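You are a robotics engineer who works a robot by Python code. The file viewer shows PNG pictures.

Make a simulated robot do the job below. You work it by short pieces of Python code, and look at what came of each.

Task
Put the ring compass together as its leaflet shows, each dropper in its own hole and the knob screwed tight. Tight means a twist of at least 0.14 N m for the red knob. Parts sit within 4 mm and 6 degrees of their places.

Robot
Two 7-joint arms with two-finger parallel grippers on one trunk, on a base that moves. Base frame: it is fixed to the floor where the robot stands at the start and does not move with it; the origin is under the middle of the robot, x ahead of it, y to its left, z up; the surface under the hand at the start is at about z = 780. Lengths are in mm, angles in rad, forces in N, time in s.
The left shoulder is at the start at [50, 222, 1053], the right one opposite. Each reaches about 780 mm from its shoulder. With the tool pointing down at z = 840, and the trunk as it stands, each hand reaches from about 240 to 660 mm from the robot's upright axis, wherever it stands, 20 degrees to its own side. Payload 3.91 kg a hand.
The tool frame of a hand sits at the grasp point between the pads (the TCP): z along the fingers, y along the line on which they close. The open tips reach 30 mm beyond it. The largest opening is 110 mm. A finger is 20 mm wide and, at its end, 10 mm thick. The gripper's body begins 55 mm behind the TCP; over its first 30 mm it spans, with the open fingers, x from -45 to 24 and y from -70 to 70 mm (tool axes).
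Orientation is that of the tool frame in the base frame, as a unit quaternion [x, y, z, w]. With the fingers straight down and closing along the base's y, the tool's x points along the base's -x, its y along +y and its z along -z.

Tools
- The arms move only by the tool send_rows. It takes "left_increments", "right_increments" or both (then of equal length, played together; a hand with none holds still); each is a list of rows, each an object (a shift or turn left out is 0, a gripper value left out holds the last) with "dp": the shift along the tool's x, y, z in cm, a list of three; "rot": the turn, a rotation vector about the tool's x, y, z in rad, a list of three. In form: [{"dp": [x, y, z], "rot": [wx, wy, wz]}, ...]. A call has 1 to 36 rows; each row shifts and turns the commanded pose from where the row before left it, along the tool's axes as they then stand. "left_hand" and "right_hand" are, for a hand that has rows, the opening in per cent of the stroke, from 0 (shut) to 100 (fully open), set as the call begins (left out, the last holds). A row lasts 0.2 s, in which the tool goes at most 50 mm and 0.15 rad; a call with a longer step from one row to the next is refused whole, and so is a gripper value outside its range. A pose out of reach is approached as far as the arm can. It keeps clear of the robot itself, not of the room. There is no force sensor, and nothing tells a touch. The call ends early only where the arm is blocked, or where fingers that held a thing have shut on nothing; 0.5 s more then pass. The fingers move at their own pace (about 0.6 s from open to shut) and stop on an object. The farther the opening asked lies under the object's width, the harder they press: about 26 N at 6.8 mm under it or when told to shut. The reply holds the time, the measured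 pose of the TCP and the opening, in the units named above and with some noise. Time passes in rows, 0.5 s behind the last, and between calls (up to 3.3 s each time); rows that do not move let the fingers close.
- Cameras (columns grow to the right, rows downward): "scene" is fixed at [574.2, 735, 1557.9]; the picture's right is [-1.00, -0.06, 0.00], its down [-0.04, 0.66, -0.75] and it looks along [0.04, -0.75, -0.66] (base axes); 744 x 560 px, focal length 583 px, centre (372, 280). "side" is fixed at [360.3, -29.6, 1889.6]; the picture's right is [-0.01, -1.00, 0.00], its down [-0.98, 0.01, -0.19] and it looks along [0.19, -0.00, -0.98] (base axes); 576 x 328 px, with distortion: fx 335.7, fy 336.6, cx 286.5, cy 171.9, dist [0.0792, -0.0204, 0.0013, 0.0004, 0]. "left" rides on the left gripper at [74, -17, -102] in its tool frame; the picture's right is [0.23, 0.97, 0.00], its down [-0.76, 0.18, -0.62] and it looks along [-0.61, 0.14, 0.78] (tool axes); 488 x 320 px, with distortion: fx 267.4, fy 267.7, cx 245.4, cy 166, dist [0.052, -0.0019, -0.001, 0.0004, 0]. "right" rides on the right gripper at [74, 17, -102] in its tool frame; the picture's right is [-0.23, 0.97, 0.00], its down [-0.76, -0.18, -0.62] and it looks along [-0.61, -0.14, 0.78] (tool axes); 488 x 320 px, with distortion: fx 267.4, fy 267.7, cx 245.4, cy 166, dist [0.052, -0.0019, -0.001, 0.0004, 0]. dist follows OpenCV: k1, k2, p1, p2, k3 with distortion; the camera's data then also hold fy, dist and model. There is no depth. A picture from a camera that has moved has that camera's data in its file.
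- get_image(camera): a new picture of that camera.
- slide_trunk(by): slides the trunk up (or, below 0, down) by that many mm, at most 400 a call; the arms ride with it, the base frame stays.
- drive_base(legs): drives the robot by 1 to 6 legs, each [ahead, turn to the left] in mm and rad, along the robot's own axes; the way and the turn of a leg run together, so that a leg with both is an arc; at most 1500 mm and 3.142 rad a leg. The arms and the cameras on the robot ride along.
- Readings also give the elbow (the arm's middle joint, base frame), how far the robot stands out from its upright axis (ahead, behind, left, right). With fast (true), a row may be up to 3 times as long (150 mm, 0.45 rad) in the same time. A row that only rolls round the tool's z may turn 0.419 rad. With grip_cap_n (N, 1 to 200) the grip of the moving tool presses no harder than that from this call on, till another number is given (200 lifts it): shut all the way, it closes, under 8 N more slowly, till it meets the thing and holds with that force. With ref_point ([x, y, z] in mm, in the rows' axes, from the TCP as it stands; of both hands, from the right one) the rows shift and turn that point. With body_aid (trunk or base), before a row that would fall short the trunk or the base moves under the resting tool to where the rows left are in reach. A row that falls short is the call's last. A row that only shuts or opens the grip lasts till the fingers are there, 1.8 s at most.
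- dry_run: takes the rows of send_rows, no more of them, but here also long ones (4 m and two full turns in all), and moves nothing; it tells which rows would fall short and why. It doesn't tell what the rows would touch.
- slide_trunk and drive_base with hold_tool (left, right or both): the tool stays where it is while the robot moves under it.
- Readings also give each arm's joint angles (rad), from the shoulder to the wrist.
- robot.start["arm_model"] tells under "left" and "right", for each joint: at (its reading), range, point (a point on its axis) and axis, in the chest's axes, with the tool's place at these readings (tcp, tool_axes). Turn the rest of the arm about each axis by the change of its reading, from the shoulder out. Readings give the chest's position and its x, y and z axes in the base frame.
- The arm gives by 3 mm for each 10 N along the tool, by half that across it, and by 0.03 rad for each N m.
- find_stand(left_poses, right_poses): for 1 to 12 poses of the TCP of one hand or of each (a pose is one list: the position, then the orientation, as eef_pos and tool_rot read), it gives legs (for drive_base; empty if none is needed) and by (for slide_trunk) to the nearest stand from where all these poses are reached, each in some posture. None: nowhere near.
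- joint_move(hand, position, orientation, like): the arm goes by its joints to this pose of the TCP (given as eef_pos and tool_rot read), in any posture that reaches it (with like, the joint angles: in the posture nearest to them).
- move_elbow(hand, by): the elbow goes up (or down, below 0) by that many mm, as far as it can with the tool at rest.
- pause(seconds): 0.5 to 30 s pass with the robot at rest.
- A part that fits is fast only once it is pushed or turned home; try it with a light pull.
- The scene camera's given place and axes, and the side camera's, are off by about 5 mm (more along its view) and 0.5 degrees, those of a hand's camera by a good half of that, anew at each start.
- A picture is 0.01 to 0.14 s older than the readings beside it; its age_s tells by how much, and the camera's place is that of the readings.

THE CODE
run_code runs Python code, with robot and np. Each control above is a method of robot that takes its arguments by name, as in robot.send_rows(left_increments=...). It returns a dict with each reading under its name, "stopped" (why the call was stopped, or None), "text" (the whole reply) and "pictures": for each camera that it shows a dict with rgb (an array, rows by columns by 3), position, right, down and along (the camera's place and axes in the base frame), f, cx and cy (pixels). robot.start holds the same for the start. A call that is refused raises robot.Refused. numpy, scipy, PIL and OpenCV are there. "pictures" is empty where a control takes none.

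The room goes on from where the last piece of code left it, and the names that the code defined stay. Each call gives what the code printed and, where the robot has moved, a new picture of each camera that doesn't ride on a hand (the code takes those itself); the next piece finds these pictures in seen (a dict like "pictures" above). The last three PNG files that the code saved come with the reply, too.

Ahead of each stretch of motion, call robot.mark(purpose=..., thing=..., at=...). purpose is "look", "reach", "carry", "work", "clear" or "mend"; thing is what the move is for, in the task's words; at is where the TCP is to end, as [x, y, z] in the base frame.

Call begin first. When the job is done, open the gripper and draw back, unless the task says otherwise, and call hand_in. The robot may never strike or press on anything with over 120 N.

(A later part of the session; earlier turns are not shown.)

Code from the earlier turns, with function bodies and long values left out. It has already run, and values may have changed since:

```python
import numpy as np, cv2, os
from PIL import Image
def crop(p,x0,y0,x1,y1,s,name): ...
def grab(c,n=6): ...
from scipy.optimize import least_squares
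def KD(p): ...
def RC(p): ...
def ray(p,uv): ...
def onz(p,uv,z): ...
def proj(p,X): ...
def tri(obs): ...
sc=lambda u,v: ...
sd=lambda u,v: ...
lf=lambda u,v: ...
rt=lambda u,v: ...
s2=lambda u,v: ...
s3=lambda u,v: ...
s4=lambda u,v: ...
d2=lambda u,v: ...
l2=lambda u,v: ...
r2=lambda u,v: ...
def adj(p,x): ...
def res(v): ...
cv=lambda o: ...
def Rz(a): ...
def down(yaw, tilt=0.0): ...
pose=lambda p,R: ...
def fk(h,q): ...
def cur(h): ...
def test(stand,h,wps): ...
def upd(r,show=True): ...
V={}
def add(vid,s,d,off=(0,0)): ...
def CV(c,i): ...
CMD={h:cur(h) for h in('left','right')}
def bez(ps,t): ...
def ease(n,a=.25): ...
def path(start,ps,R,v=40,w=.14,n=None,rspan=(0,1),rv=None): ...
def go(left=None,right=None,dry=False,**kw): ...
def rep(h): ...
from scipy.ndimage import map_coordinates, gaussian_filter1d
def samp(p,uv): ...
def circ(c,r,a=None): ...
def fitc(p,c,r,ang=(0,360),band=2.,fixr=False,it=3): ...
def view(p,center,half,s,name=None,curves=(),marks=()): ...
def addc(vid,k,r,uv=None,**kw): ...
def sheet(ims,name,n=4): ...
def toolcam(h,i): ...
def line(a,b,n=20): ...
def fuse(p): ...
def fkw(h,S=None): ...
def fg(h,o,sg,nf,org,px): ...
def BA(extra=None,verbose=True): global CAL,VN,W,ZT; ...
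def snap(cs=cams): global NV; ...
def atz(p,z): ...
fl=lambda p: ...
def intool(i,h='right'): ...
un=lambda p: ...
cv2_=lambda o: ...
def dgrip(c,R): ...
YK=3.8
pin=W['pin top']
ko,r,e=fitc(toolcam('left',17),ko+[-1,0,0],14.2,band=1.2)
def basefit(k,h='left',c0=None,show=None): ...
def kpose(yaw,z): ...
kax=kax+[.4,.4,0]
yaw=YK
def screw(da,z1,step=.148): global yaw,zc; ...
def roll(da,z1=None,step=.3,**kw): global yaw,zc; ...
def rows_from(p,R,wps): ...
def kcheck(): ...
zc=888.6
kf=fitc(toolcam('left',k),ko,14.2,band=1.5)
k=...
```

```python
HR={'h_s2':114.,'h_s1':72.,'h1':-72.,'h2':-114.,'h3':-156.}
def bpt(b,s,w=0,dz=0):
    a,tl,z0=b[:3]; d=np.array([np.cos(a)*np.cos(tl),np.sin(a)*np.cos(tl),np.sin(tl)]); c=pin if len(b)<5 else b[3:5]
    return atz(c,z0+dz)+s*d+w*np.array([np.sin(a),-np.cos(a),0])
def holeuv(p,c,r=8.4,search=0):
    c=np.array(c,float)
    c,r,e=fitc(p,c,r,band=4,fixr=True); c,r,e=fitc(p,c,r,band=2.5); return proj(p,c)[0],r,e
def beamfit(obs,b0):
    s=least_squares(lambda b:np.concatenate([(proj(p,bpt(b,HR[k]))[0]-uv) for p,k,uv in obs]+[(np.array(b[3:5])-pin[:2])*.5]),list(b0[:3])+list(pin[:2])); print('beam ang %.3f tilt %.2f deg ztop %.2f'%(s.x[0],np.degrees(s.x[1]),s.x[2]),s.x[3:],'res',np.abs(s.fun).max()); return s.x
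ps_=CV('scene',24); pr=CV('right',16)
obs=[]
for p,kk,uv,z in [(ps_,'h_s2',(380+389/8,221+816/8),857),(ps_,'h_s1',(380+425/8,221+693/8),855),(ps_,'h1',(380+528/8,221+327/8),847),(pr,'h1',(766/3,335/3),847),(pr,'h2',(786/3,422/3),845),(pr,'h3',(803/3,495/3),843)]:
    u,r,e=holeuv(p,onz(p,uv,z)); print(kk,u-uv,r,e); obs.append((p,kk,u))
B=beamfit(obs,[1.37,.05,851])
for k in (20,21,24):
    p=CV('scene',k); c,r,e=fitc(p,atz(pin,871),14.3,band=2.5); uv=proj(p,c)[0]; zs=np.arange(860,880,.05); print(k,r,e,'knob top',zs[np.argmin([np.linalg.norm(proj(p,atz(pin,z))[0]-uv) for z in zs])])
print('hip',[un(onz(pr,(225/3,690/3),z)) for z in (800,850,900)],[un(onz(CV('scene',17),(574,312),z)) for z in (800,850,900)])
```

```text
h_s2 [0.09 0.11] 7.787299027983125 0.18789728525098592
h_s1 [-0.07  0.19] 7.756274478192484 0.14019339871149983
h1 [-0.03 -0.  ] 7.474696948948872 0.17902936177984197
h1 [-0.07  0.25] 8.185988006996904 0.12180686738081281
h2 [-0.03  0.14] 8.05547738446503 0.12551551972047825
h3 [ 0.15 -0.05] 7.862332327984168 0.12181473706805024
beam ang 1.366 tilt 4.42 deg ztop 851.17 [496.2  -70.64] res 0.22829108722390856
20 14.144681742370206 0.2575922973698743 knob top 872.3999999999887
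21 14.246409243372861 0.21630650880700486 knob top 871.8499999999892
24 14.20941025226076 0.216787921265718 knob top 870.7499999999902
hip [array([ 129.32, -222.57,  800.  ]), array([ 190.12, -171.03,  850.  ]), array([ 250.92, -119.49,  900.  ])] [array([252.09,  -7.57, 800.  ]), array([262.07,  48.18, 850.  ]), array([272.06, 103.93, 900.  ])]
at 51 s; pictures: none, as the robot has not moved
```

```python
def ktop(k):
    p=CV('scene',k); c,r,e=fitc(p,atz(pin,KT[-1]-.5),14.25,band=2.5); uv=proj(p,c)[0]; zs=np.arange(860,880,.05); z=zs[np.argmin([np.linalg.norm(proj(p,atz(pin,z))[0]-uv) for z in zs])]
    print('  knob top %.2f'%z,'r %.2f'%r,c); return z
def bscene(k,hs=('h_s2','h_s1')):
    p=CV('scene',k); obs=[]
    for kk in hs:
        u,r,e=holeuv(p,bpt(B,HR[kk])); obs.append((p,kk,u)); print('  ',kk,u,'r %.1f e %.2f'%(r,e))
    return beamfit(obs,B)
KT=[870.75]
kax=kax+[.7,0,0]
def stroke(z,y0=3.9,y1=-1.95):
    global zc
    zc=z
    go(left=[(atz(kax,zc),down(yaw))],left_hand=38)
    roll(yaw-y0,step=.415)
    go(left=[CMD['left']],left_hand=0)
    k=snap(['left','scene']); basefit(k)
    roll(y0-y1,step=.35)
    k=kcheck(); KT.append(ktop(k)); return k
k=stroke(887.8); b=bscene(k)
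if KT[-2]-KT[-1]>.95 and abs(b[0]-B[0])<.03 and abs(b[1]-B[1])<.01:
    k=stroke(887.2); b=bscene(k)
```

```text
1 rows; stopped: None t 51.4 chest [226.3, -28.6, 1203.4]
  left [496.  -70.2 887.9] err [-1.45 -0.55  0.1 ] rot err mrad [-4.05  1.89 -1.79] open 42.0 q [1.85, 0.072, -2.29, 2.122, -1.693, 0.833, -2.702]
14 rows; stopped: None t 54.7 chest [227.3, -29.2, 1202.9]
  left [495.6 -69.7 888.4] err [-1.85 -0.05  0.6 ] rot err mrad [-3.34  2.98 -0.37] open 42.0 q [1.436, 0.318, -1.918, 2.126, -1.894, 1.311, 2.878]
1 rows; stopped: None t 55.4 chest [227.3, -29.1, 1202.9]
  left [496.9 -68.3 888.3] err [-0.55  1.35  0.5 ] rot err mrad [-3.34  2.97  1.49] open 31.0 q [1.436, 0.319, -1.918, 2.124, -1.892, 1.311, 2.878]
   ('left', 25) cam-derived minus reading [ 0.79 -2.53 -0.81] [ 0.12 -0.81  1.44]
view 25
  n 25 e 0.07 TCP above rim 77.49 => z 887.99 base-knob [0.7  1.07] read z 887.9 fk [496.81 -69.44 888.14]
17 rows; stopped: None t 59.7 chest [228.0, -28.5, 1203.8]
  left [495.4 -70.3 887.6] err [-2.05 -0.65 -0.2 ] rot err mrad [ 2.78 -0.53 -0.61] open 31.0 q [1.857, 0.059, -2.3, 2.121, -1.689, 0.824, -2.845]
   ('left', 26) cam-derived minus reading [ 0.61 -0.3   0.01] [-1.55  0.97  0.11]
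view 26
  n 28 e 0.05 TCP above rim 76.39 => z 886.89 base-knob [0.07 1.32] read z 887.6 fk [497.1  -68.39 886.92]
a.png origin 161 4 scale 6
  knob in tool (array([-0.66,  0.1 , 17.74]), np.float64(14.219238721045096), np.float64(0.05143738292877309))
b.png origin 380 221 scale 8
  knob top 869.65 r 14.13 [496.5  -69.56 870.25]
   h_s2 [428.74 323.34] r 7.8 e 0.12
   h_s1 [433.05 307.94] r 7.7 e 0.18
beam ang 1.366 tilt 4.50 deg ztop 850.95 [496.26 -70.25] res 0.03446678049880347
1 rows; stopped: None t 61.1 chest [227.8, -28.5, 1203.9]
  left [494.8 -69.5 888.3] err [-2.65  0.15  1.1 ] rot err mrad [ 2.78 -0.53 -0.61] open 42.2 q [1.857, 0.058, -2.299, 2.122, -1.689, 0.824, -2.841]
15 rows; stopped: None t 64.5 chest [226.3, -29.5, 1202.7]
  left [495.  -70.  888.1] err [-2.45 -0.35  0.9 ] rot err mrad [2.23 5.2  5.95] open 42.2 q [1.422, 0.316, -1.908, 2.119, -1.894, 1.325, 2.88]
1 rows; stopped: None t 65.4 chest [226.3, -29.7, 1202.7]
  left [496.9 -70.1 887.9] err [-0.55 -0.45  0.7 ] rot err mrad [1.12 2.6  1.49] open 30.8 q [1.424, 0.316, -1.909, 2.117, -1.892, 1.325, 2.873]
   ('left', 27) cam-derived minus reading [-0.08 -1.13 -1.82] [2.07 1.67 0.46]
view 27
  n 24 e 0.05 TCP above rim 76.81 => z 887.31 base-knob [1.34 1.43] read z 887.0 fk [495.54 -70.6  887.05]
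17 rows; stopped: None t 69.8 chest [226.9, -29.5, 1203.4]
  left [495.5 -69.6 886.2] err [-1.95  0.05 -1.  ] rot err mrad [-1.12  1.66  2.17] open 30.8 q [1.852, 0.063, -2.297, 2.117, -1.691, 0.824, -2.847]
   ('left', 28) cam-derived minus reading [ 1.93 -2.32 -0.18] [-1.52  0.4  -0.25]
view 28
  n 28 e 0.04 TCP above rim 75.40 => z 885.90 base-knob [0.49 2.05] read z 886.1 fk [496.6  -70.76 886.22]
a.png origin 162 3 scale 6
  knob in tool (array([ 0.28,  0.07, 17.74]), np.float64(14.160462297233009), np.float64(0.05270033400905927))
b.png origin 380 221 scale 8
  knob top 868.50 r 14.03 [496.47 -69.5  869.15]
   h_s2 [428.39 325.58] r 7.9 e 0.17
   h_s1 [432.81 309.52] r 8.0 e 0.12
beam ang 1.364 tilt 2.50 deg ztop 849.76 [496.26 -70.25] res 0.034677603591774186
at 70 s; pictures: scene, side, a.png, b.png
```

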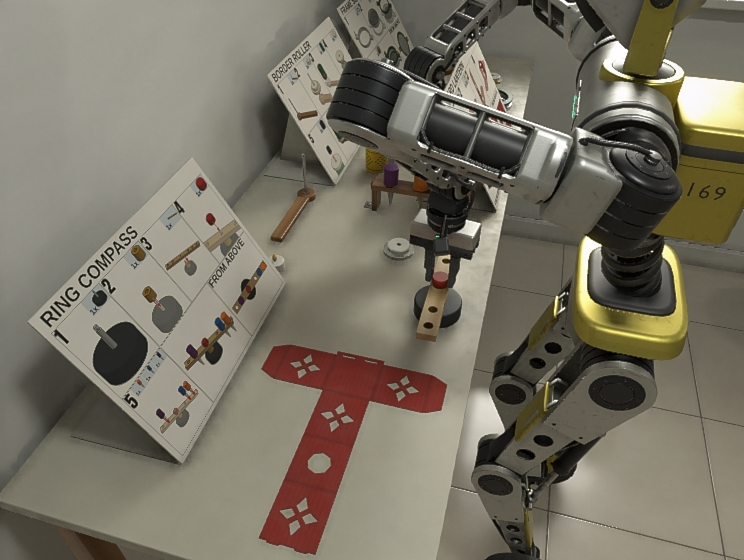

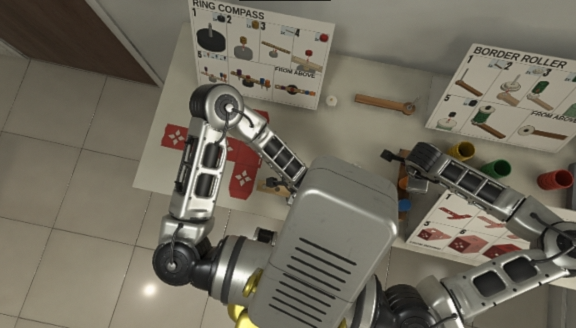

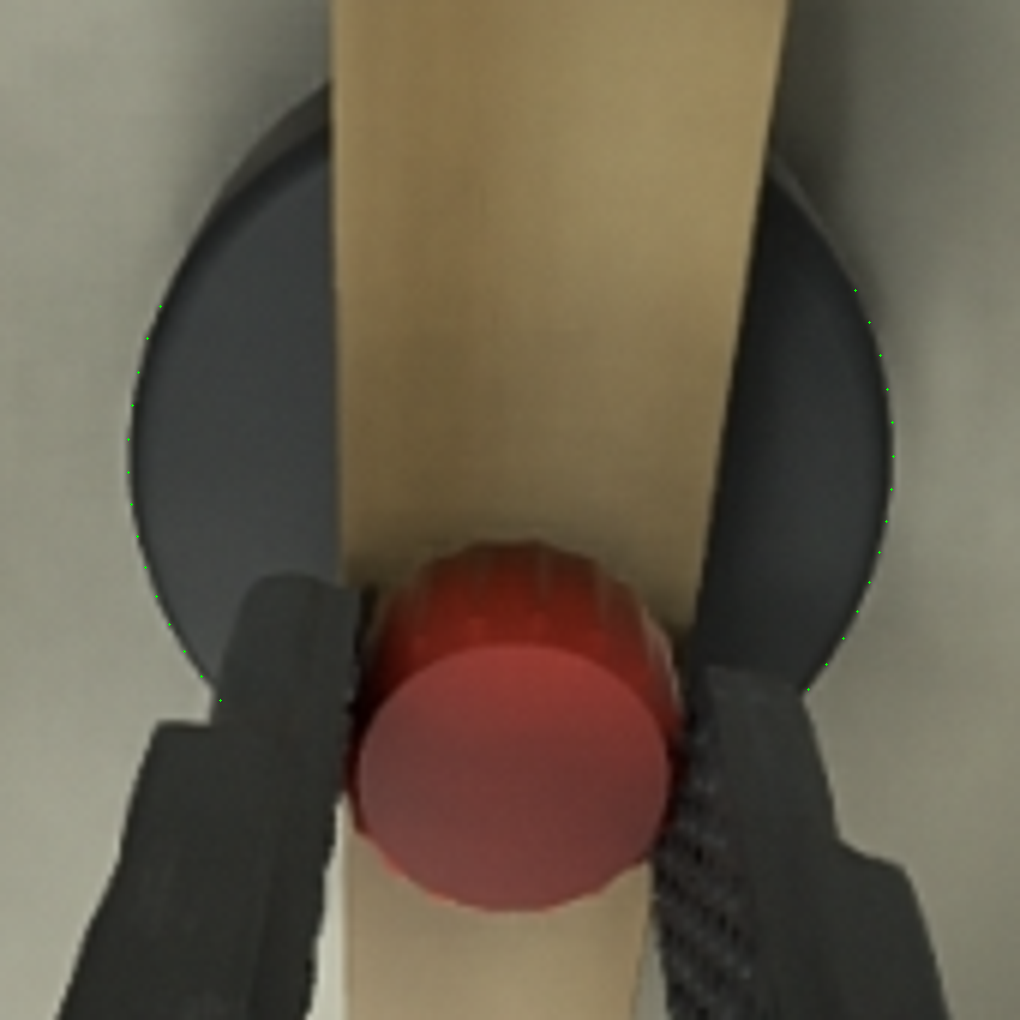

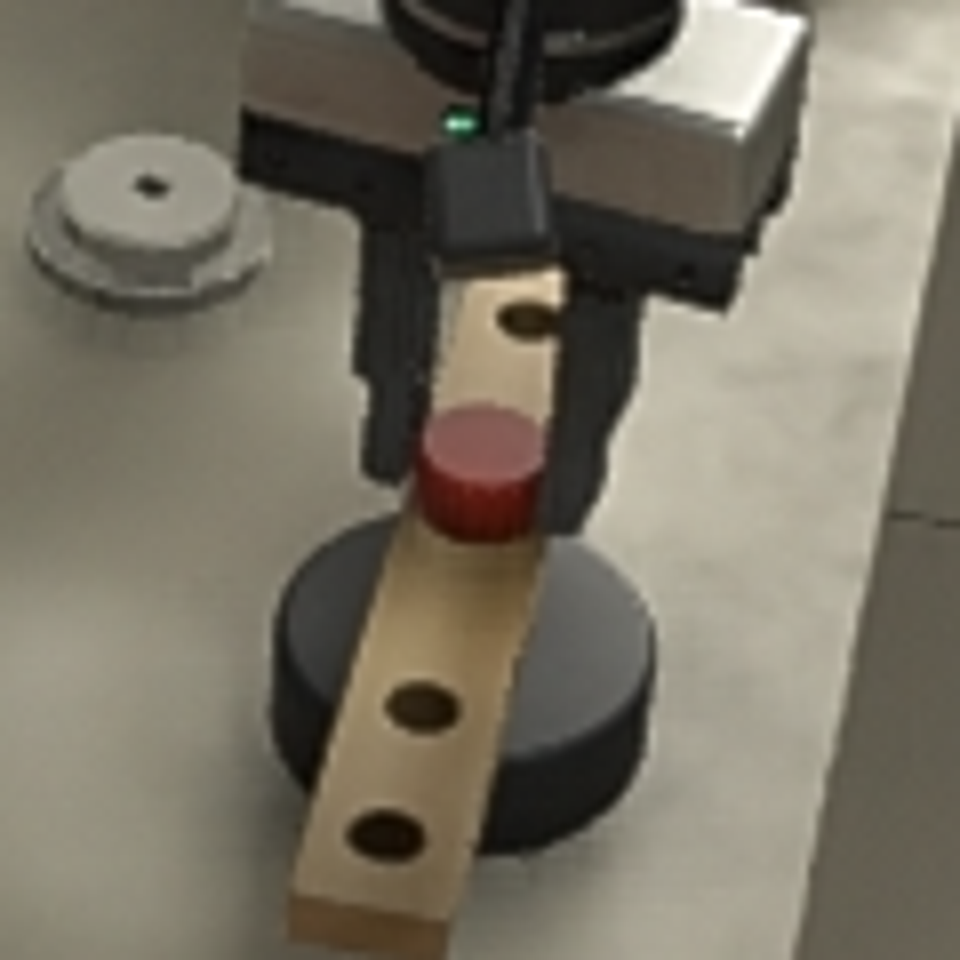

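```python
B=b
zc=886.8
go(left=[(atz(kax,zc),down(yaw))],left_hand=38)
roll(yaw-3.9,step=.418)
go(left=[CMD['left']],left_hand=0)
k0=snap(['left','scene']); basefit(k0)
def ribs(k):
    p=toolcam('left',k); c,r,e=fitc(p,ko,14.2,band=1.8); c=p['position']+(c-p['position'])*14.22/r
    a=np.radians(np.arange(-75,60,.5)); zs=np.arange(-1,19,.25)
    return np.array([samp(p,proj(p,circ(c+[0,0,z],15.4,a))) for z in zs])
def ribshow(ks,name):
    im=np.vstack([np.clip(ribs(k)*1.5,0,255) for k in ks]).astype(np.uint8); Image.fromarray(im).resize((im.shape[1]*4,im.shape[0]*2),Image.BICUBIC).save(name)
roll(2.8,883.0,step=.3)
k=kcheck(); KT.append(ktop(k)); b=bscene(k); KS=[k0,k]; ribshow(KS,'c.png')
```

```text
1 rows; stopped: None t 71.0 chest [226.7, -29.5, 1203.4]
  left [496.9 -70.  887.2] err [-0.55 -0.35  0.4 ] rot err mrad [-1.12  1.66  2.17] open 42.1 q [1.854, 0.065, -2.295, 2.119, -1.688, 0.826, -2.848]
14 rows; stopped: None t 74.3 chest [226.7, -29.5, 1203.5]
  left [496.8 -70.  886.9] err [-0.65 -0.35  0.1 ] rot err mrad [1.86 0.74 1.49] open 42.1 q [1.428, 0.314, -1.918, 2.117, -1.897, 1.316, 2.876]
1 rows; stopped: None t 74.8 chest [226.7, -29.5, 1203.5]
  left [496.7 -69.8 887. ] err [-0.75 -0.15  0.2 ] rot err mrad [1.86 0.74 1.49] open 30.6 q [1.429, 0.314, -1.918, 2.119, -1.897, 1.316, 2.878]
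   ('left', 29) cam-derived minus reading [-0.11 -2.47 -2.09] [-0.99  0.89  0.51]
view 29
  n 26 e 0.09 TCP above rim 76.52 => z 887.02 base-knob [1.15 1.48] read z 886.0 fk [495.72 -70.39 886.9 ]
10 rows; stopped: None t 77.3 chest [225.9, -28.9, 1201.8]
  left [496.9 -70.2 884.4] err [-0.55 -0.55  1.4 ] rot err mrad [-0.39  4.46 12.75] open 30.5 q [1.684, 0.19, -2.152, 2.117, -1.78, 1.035, 0.173]
   ('left', 30) cam-derived minus reading [-0.34 -0.66  0.84] [ 0.36 -1.08  2.16]
view 30
  n 28 e 0.05 TCP above rim 74.09 => z 884.59 base-knob [-0.32 -1.09] read z 884.8 fk [495.42 -70.06 884.21]
a.png origin 161 5 scale 6
  knob in tool (array([-1.44,  0.27, 17.74]), np.float64(14.268918899233004), np.float64(0.100190873864765))
b.png origin 380 221 scale 8
  knob top 867.75 r 14.21 [496.43 -69.96 868.  ]
   h_s2 [427.47 326.39] r 8.0 e 0.14
   h_s1 [432.27 310.08] r 8.0 e 0.13
beam ang 1.352 tilt 1.49 deg ztop 849.49 [496.24 -70.25] res 0.012348310076788493
at 77 s; pictures: scene, side, a.png, b.png, c.png
```

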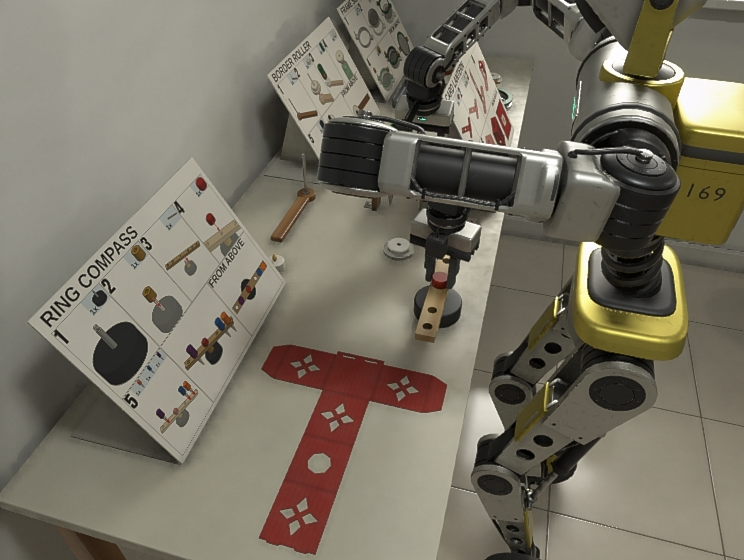

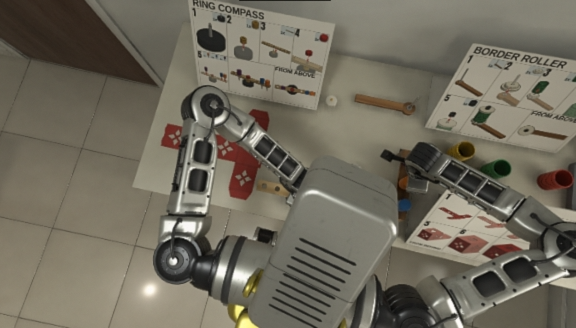

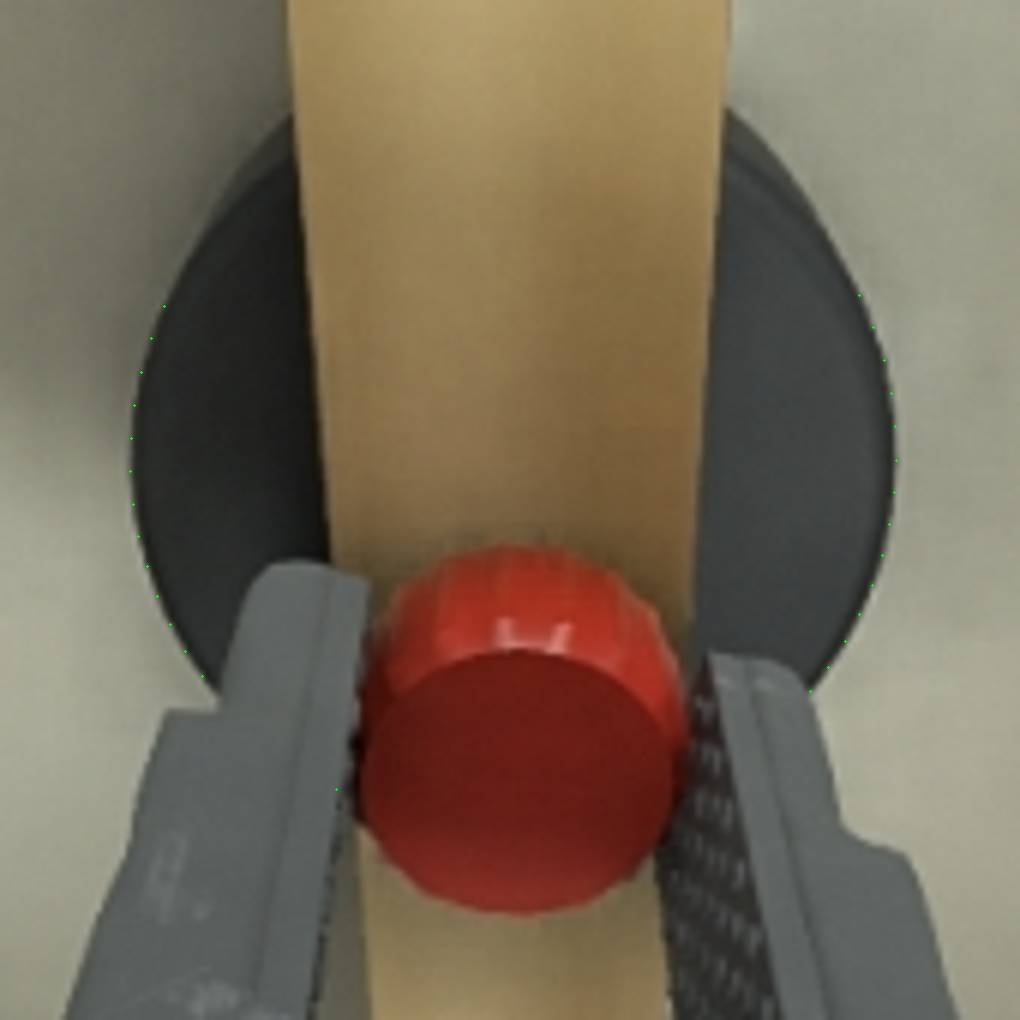

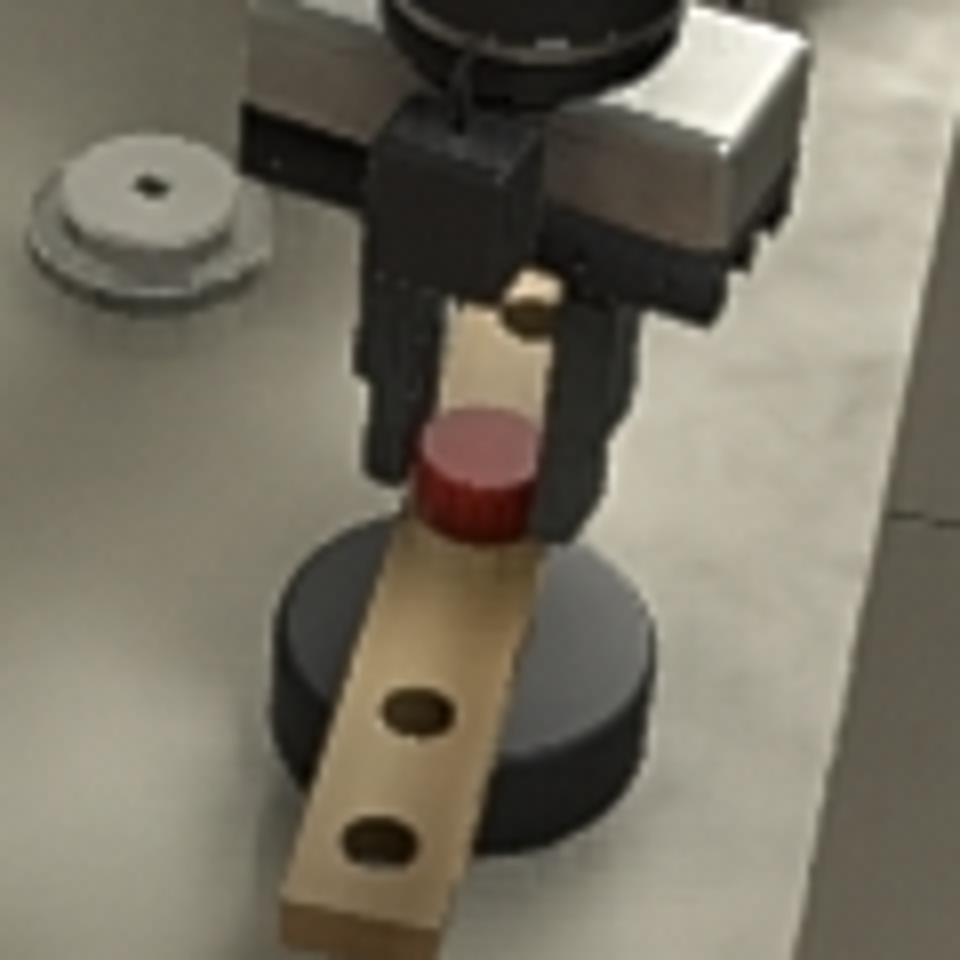

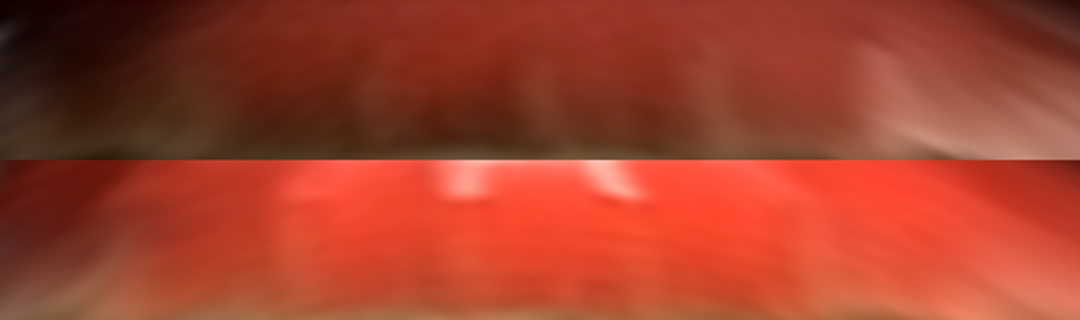

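```python
def kimg(k):
    im=view(toolcam('left',k),(247,125),36,8); return np.clip(im.astype(float)*1.4,0,255).astype(np.uint8)
sheet([kimg(i) for i in (19,20,21,27,28,28,29,30,30)],'a.png',3)
for i in (19,20,21,23,24,25,26,27,28,29,30):
    p=toolcam('left',i); c,r,e=fitc(p,ko,14.2,band=1.8); print(i,c,round(r,2),V['left',i]['open'],(V['left',i]['T'][1]*V['left',i]['cmd'][1].inv()).as_rotvec()*1000,(V['left',i]['fk'][1]*V['left',i]['cmd'][1].inv()).as_rotvec()*1000)
def btilt(k):
    p=CV('scene',k); ob=[(kk,holeuv(p,onz(p,uv,852))[0]) for kk,uv in (('h_s2',(428,325)),('h_s1',(432.6,309)))]
    s=least_squares(lambda x:np.concatenate([proj(p,bpt([x[0],x[1],Z0+15*np.tan(x[1])],HR[kk]+x[2]-12*np.sin(x[1])))[0]-u for kk,u in ob]+[[x[2]]]),[1.36,.03,0]); return s.x[0],np.degrees(s.x[1]),np.abs(s.fun).max()
Z0=849.3
for i in (24,26,27,28,29,30): print(i,btilt(i))
```

```text
19 [-0.75  0.08 17.74] 14.22 30.4 [-2.8   0.65 -3.13] [-3.89  1.92 -1.87]
20 [-0.82  0.05 17.74] 14.25 30.3 [4.23 0.19 9.82] [3.98 1.96 7.86]
21 [-0.69  0.14 17.74] 14.21 30.3 [-1.24 -2.81  3.16] [-1.66 -2.07  5.59]
23 [ 0.53  0.27 17.74] 14.35 31.2 [-4.14  1.02  2.4 ] [-2.92  2.01  4.36]
24 [ 0.56  0.26 17.74] 14.31 31.2 [-3.49  2.29 -4.39] [-2.92  2.41 -4.11]
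25 [-0.75  0.08 17.74] 14.24 31.0 [-3.28  2.57  2.21] [-2.14  3.    2.81]
26 [-0.66  0.1  17.74] 14.22 31.0 [ 2.   -0.05 -0.56] [ 3.49 -0.65  0.27]
27 [ 0.27  0.   17.74] 14.22 30.8 [2.15 3.43 1.72] [4.52 4.27 2.43]
28 [ 0.28  0.07 17.74] 14.16 30.8 [-1.88  1.85  2.04] [-1.44  1.4   2.82]
29 [ 0.66 -0.09 17.74] 14.09 30.6 [1.36 1.18 1.75] [1.4  1.37 1.17]
30 [-1.44  0.27 17.74] 14.26 30.5 [-0.21  3.92 13.83] [-1.38  1.63 16.06]
24 (np.float64(1.3641706467921861), np.float64(4.523887371843417), np.float64(0.04264915755243237))
26 (np.float64(1.364722857948901), np.float64(4.326866377403072), np.float64(0.05497074985561312))
27 (np.float64(1.36494630161504), np.float64(4.322397624996333), np.float64(0.05542441389388841))
28 (np.float64(1.363512645756704), np.float64(2.1855121341071513), np.float64(0.05263750222263752))
29 (np.float64(1.3634831228446431), np.float64(2.191633455595828), np.float64(0.08037515349622026))
30 (np.float64(1.3515591321247322), np.float64(1.264851772613983), np.float64(0.03581531570807783))
at 77 s; pictures: a.png
```

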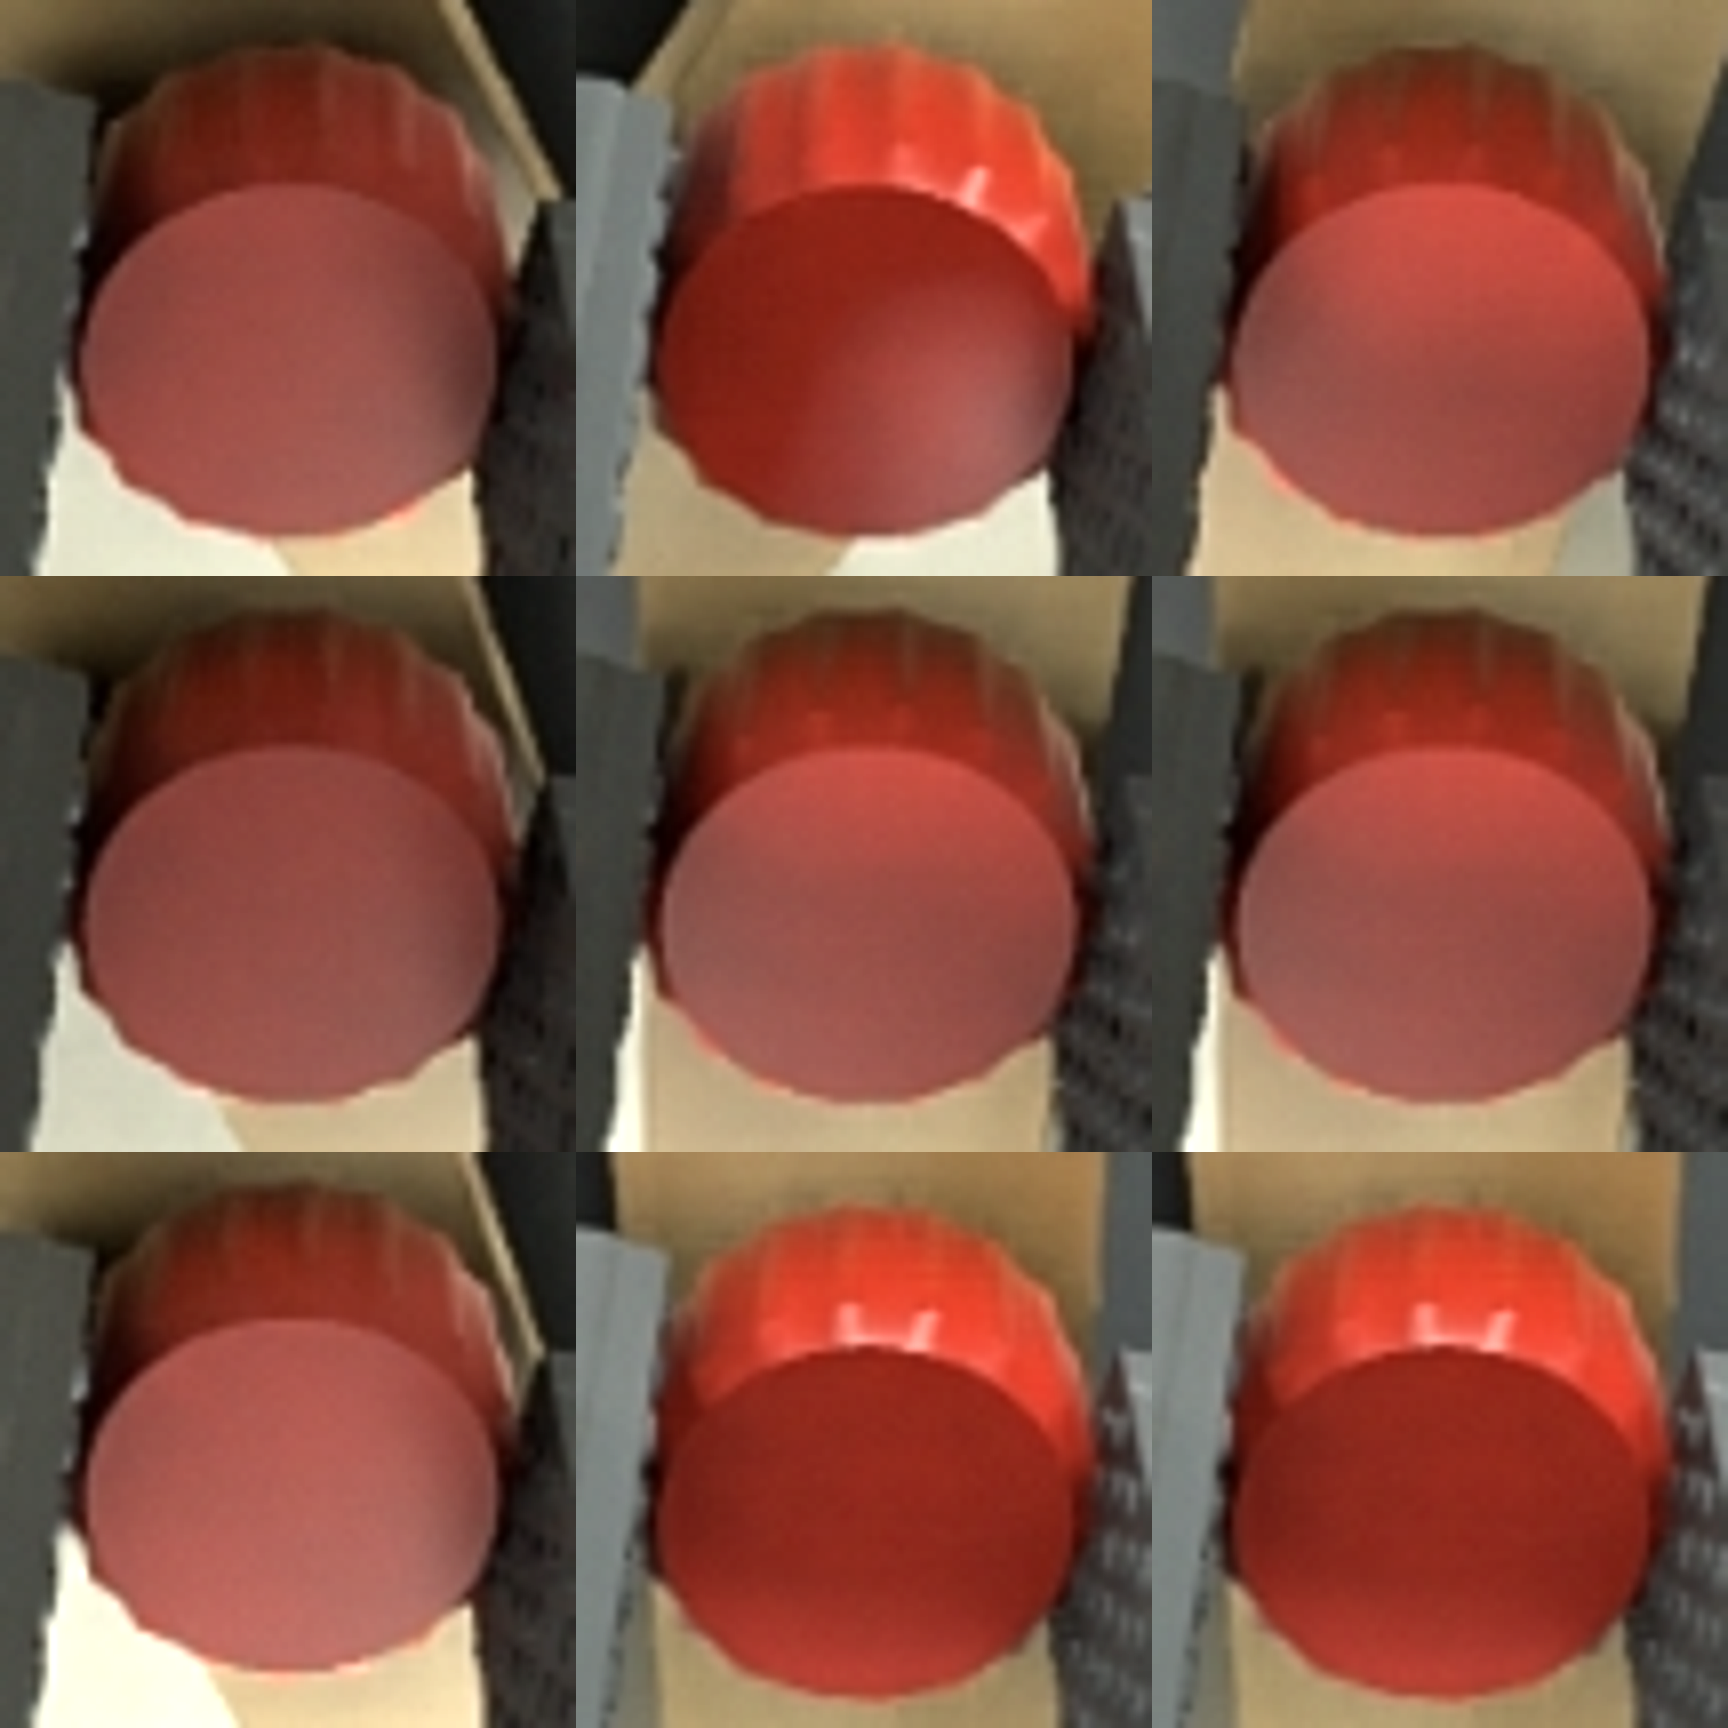

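```python
B=b
roll(0.47,882.0,step=.12)
k=kcheck(); KT.append(ktop(k)); print(btilt(k)); KS.append(k)
i=k; print((V['left',i]['T'][1]*V['left',i]['cmd'][1].inv()).as_rotvec()*1000,(V['left',i]['fk'][1]*V['left',i]['cmd'][1].inv()).as_rotvec()*1000)
sheet([kimg(i) for i in KS],'a.png',3)
sheet([np.clip(view(CV('scene',i),atz(pin,860),16,18)*1.8,0,255).astype(np.uint8) for i in KS],'c.png',3)
```

```text
4 rows; stopped: None t 78.6 chest [226.0, -28.8, 1201.6]
  left [496.  -70.3 883.5] err [-1.45 -0.65  1.5 ] rot err mrad [-1.9  -0.62  9.07] open 30.2 q [1.717, 0.166, -2.187, 2.117, -1.77, 0.991, -0.288]
   ('left', 31) cam-derived minus reading [ 0.32 -0.07 -1.06] [ 0.18 -0.08  0.78]
view 31
  n 23 e 0.07 TCP above rim 72.54 => z 883.04 base-knob [-0.73 -0.93] read z 883.0 fk [495.63 -69.52 882.6 ]
a.png origin 161 6 scale 6
  knob in tool (array([-2.16,  0.43, 17.74]), np.float64(14.456591537943137), np.float64(0.0833979568208214))
b.png origin 380 221 scale 8
  knob top 868.05 r 14.16 [496.55 -71.22 867.25]
(np.float64(1.3511388409964433), np.float64(1.2624733013384986), np.float64(0.03727252785802193))
[-1.81 -0.66  9.46] [-2.24 -0.3  10.97]
at 79 s; pictures: scene, side, b.png, a.png, c.png
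```

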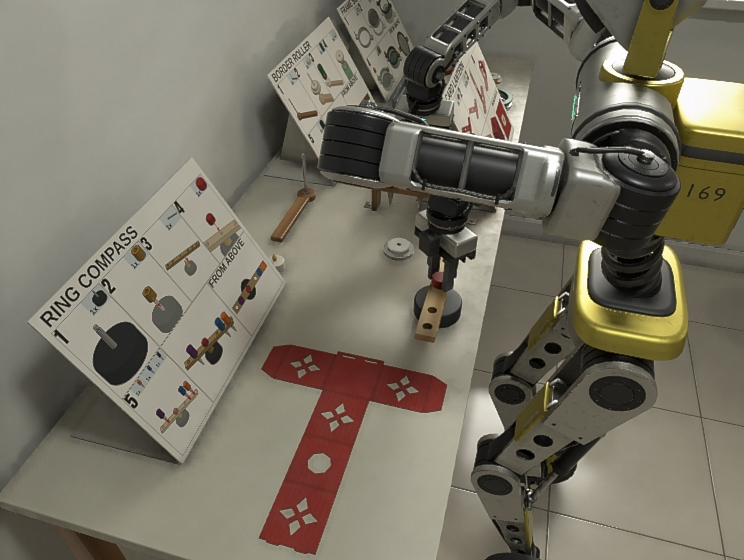

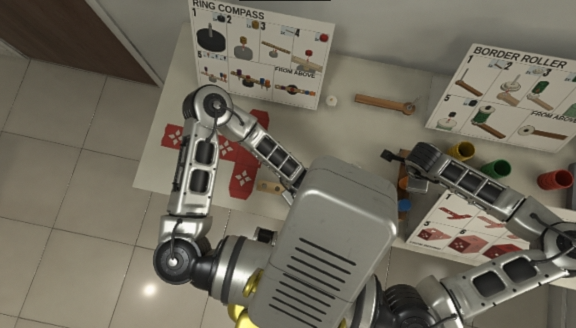

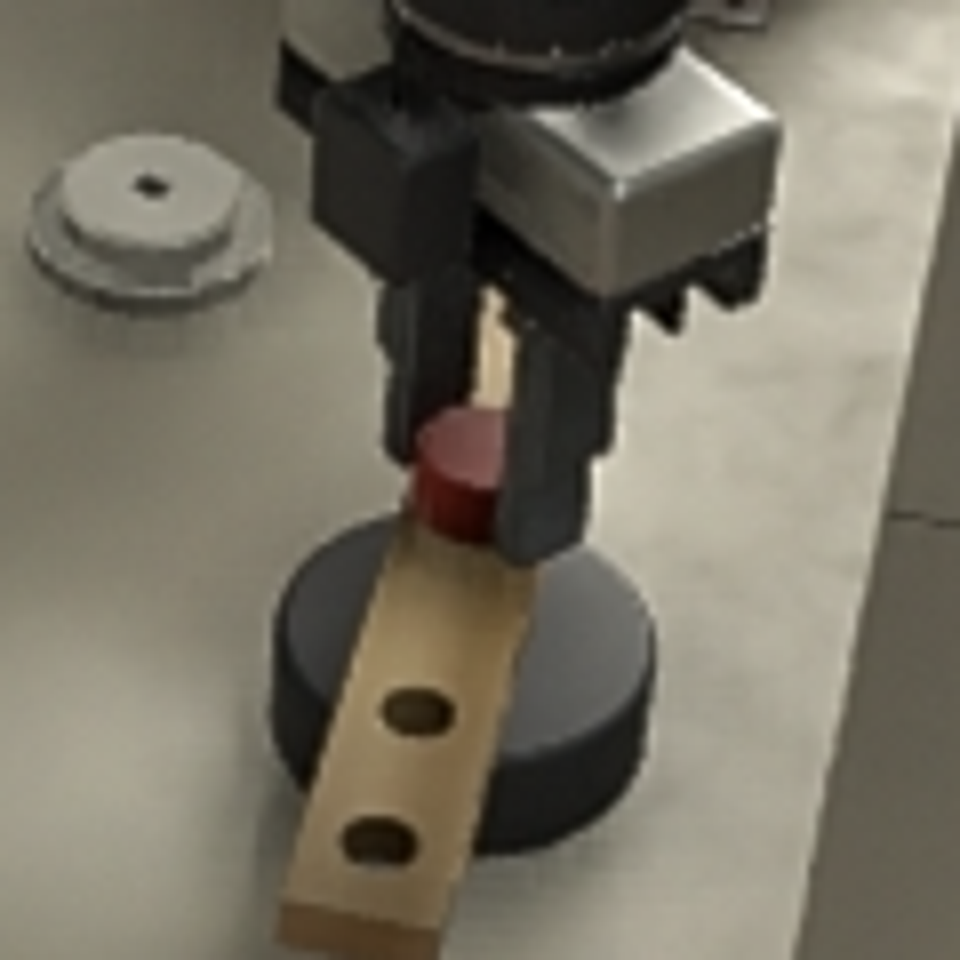

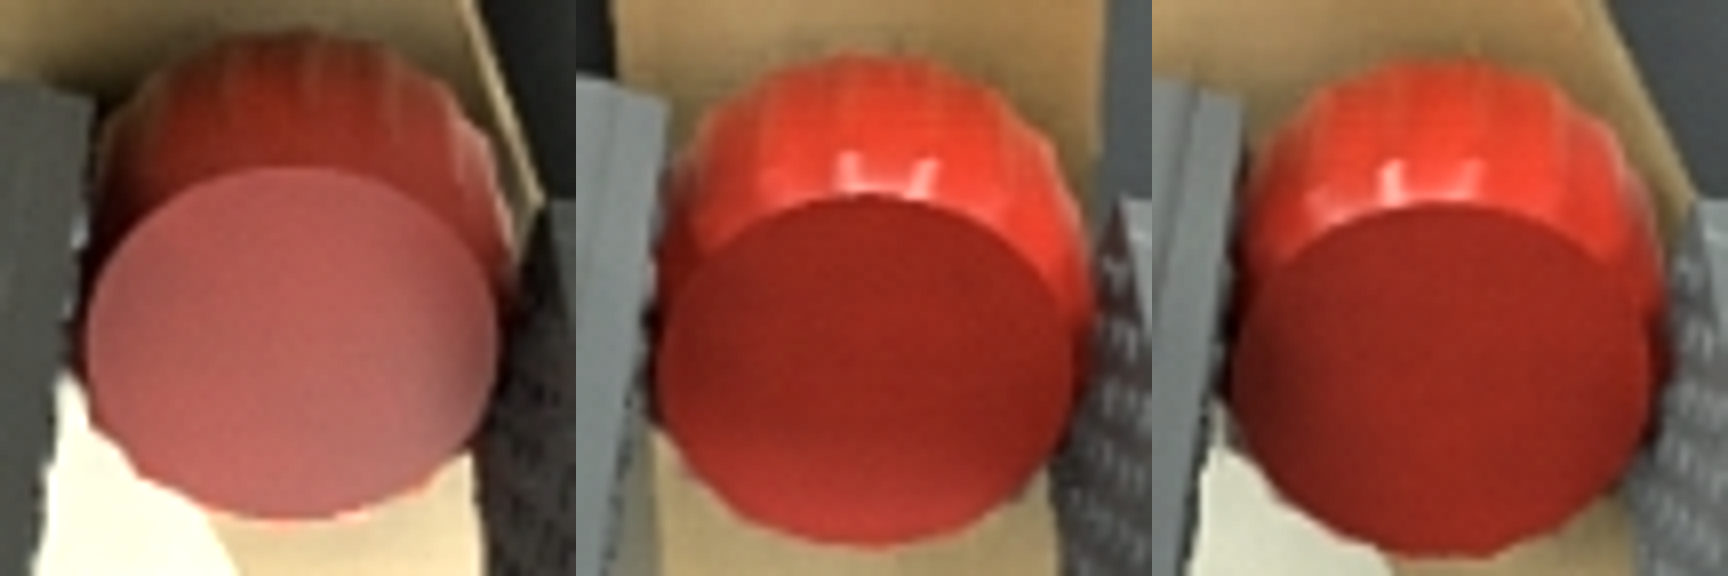

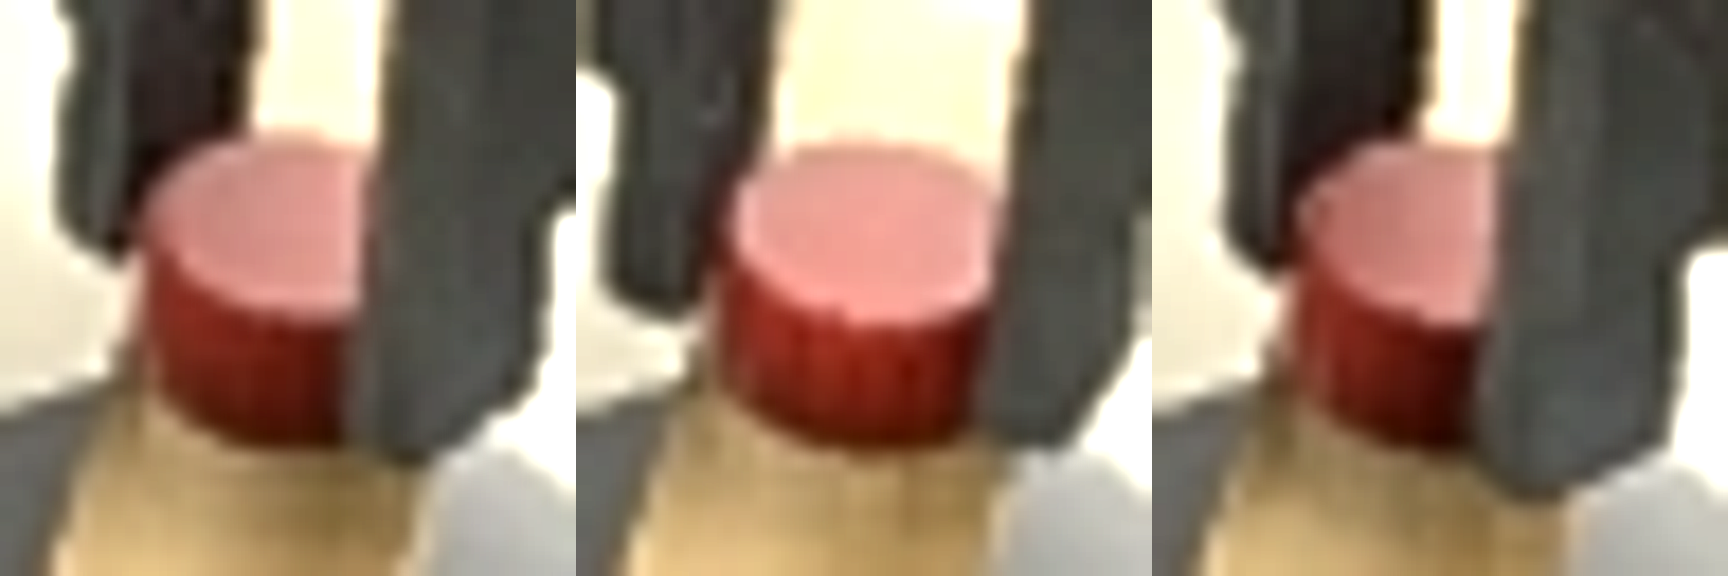

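```python
robot.mark(purpose='clear',thing='red knob',at=[600,290,1000])
go(left=[CMD['left']],left_hand=50)
k2=snap(['left','scene'])
def beamyaw(k):
    p=CV('left',k); t,R=intool(k,'left'); b=[1.351,np.radians(1.26),849.7]; out=[]
    ss=np.arange(-62,-24,1.5); ww=np.linspace(-3,3,61)
    for w0,dz in((17,0),(-17,0),(17,-14),(-17,-14)):
        S=np.array([samp(p,proj(p,[bpt(b,s,w0+w,dz) for w in ww])) for s in ss]); G=np.linalg.norm(gaussian_filter1d(S,3,axis=1,order=1,mode='nearest'),axis=2)
        e=((G**4)*ww).sum(1)/(G**4).sum(1); co=np.polyfit(ss,e,1); x=R.apply([1,0,0])
        out.append([(b[0]-co[0]-np.arctan2(x[1],x[0]))*1000,np.std(e-np.polyval(co,ss)),G.max(1).mean()])
    return np.array(out)
print(beamyaw(k)); print(beamyaw(k2)); print(btilt(k2))
for i in (k,k2): print((V['left',i]['T'][1]*V['left',i]['cmd'][1].inv()).as_rotvec()*1000,(V['left',i]['fk'][1]*V['left',i]['cmd'][1].inv()).as_rotvec()*1000)
crop(V['left',k],0,0,488,240,3,'a.png'); crop(V['left',k2],0,0,488,240,3,'b.png')
```

```text
1 rows; stopped: None t 79.1 chest [226.1, -28.9, 1201.5]
  left [496.5 -69.4 882.1] err [-0.95  0.25  0.1 ] rot err mrad [-1.9  -0.62  2.75] open 55.4 q [1.716, 0.164, -2.189, 2.117, -1.772, 0.99, -0.295]
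   ('left', 32) cam-derived minus reading [ 0.54 -0.93 -0.36] [ 0.42  2.12 -0.64]
view 32
[[3845.25    0.09    7.53]
 [3911.52    0.64   13.95]
 [3860.19    0.53    0.76]
 [3881.33    0.95   12.83]]
[[3853.17    0.16    6.12]
 [3898.74    0.73   15.72]
 [3885.55    0.58    0.97]
 [3873.91    0.63   13.62]]
(np.float64(1.3512106935975465), np.float64(1.2587769299448979), np.float64(0.0214908453306748))
[-1.81 -0.66  9.46] [-2.24 -0.3  10.97]
[-1.69  0.44  2.43] [-1.53 -0.21  1.08]
at 79 s; pictures: scene, side, a.png, b.png
```

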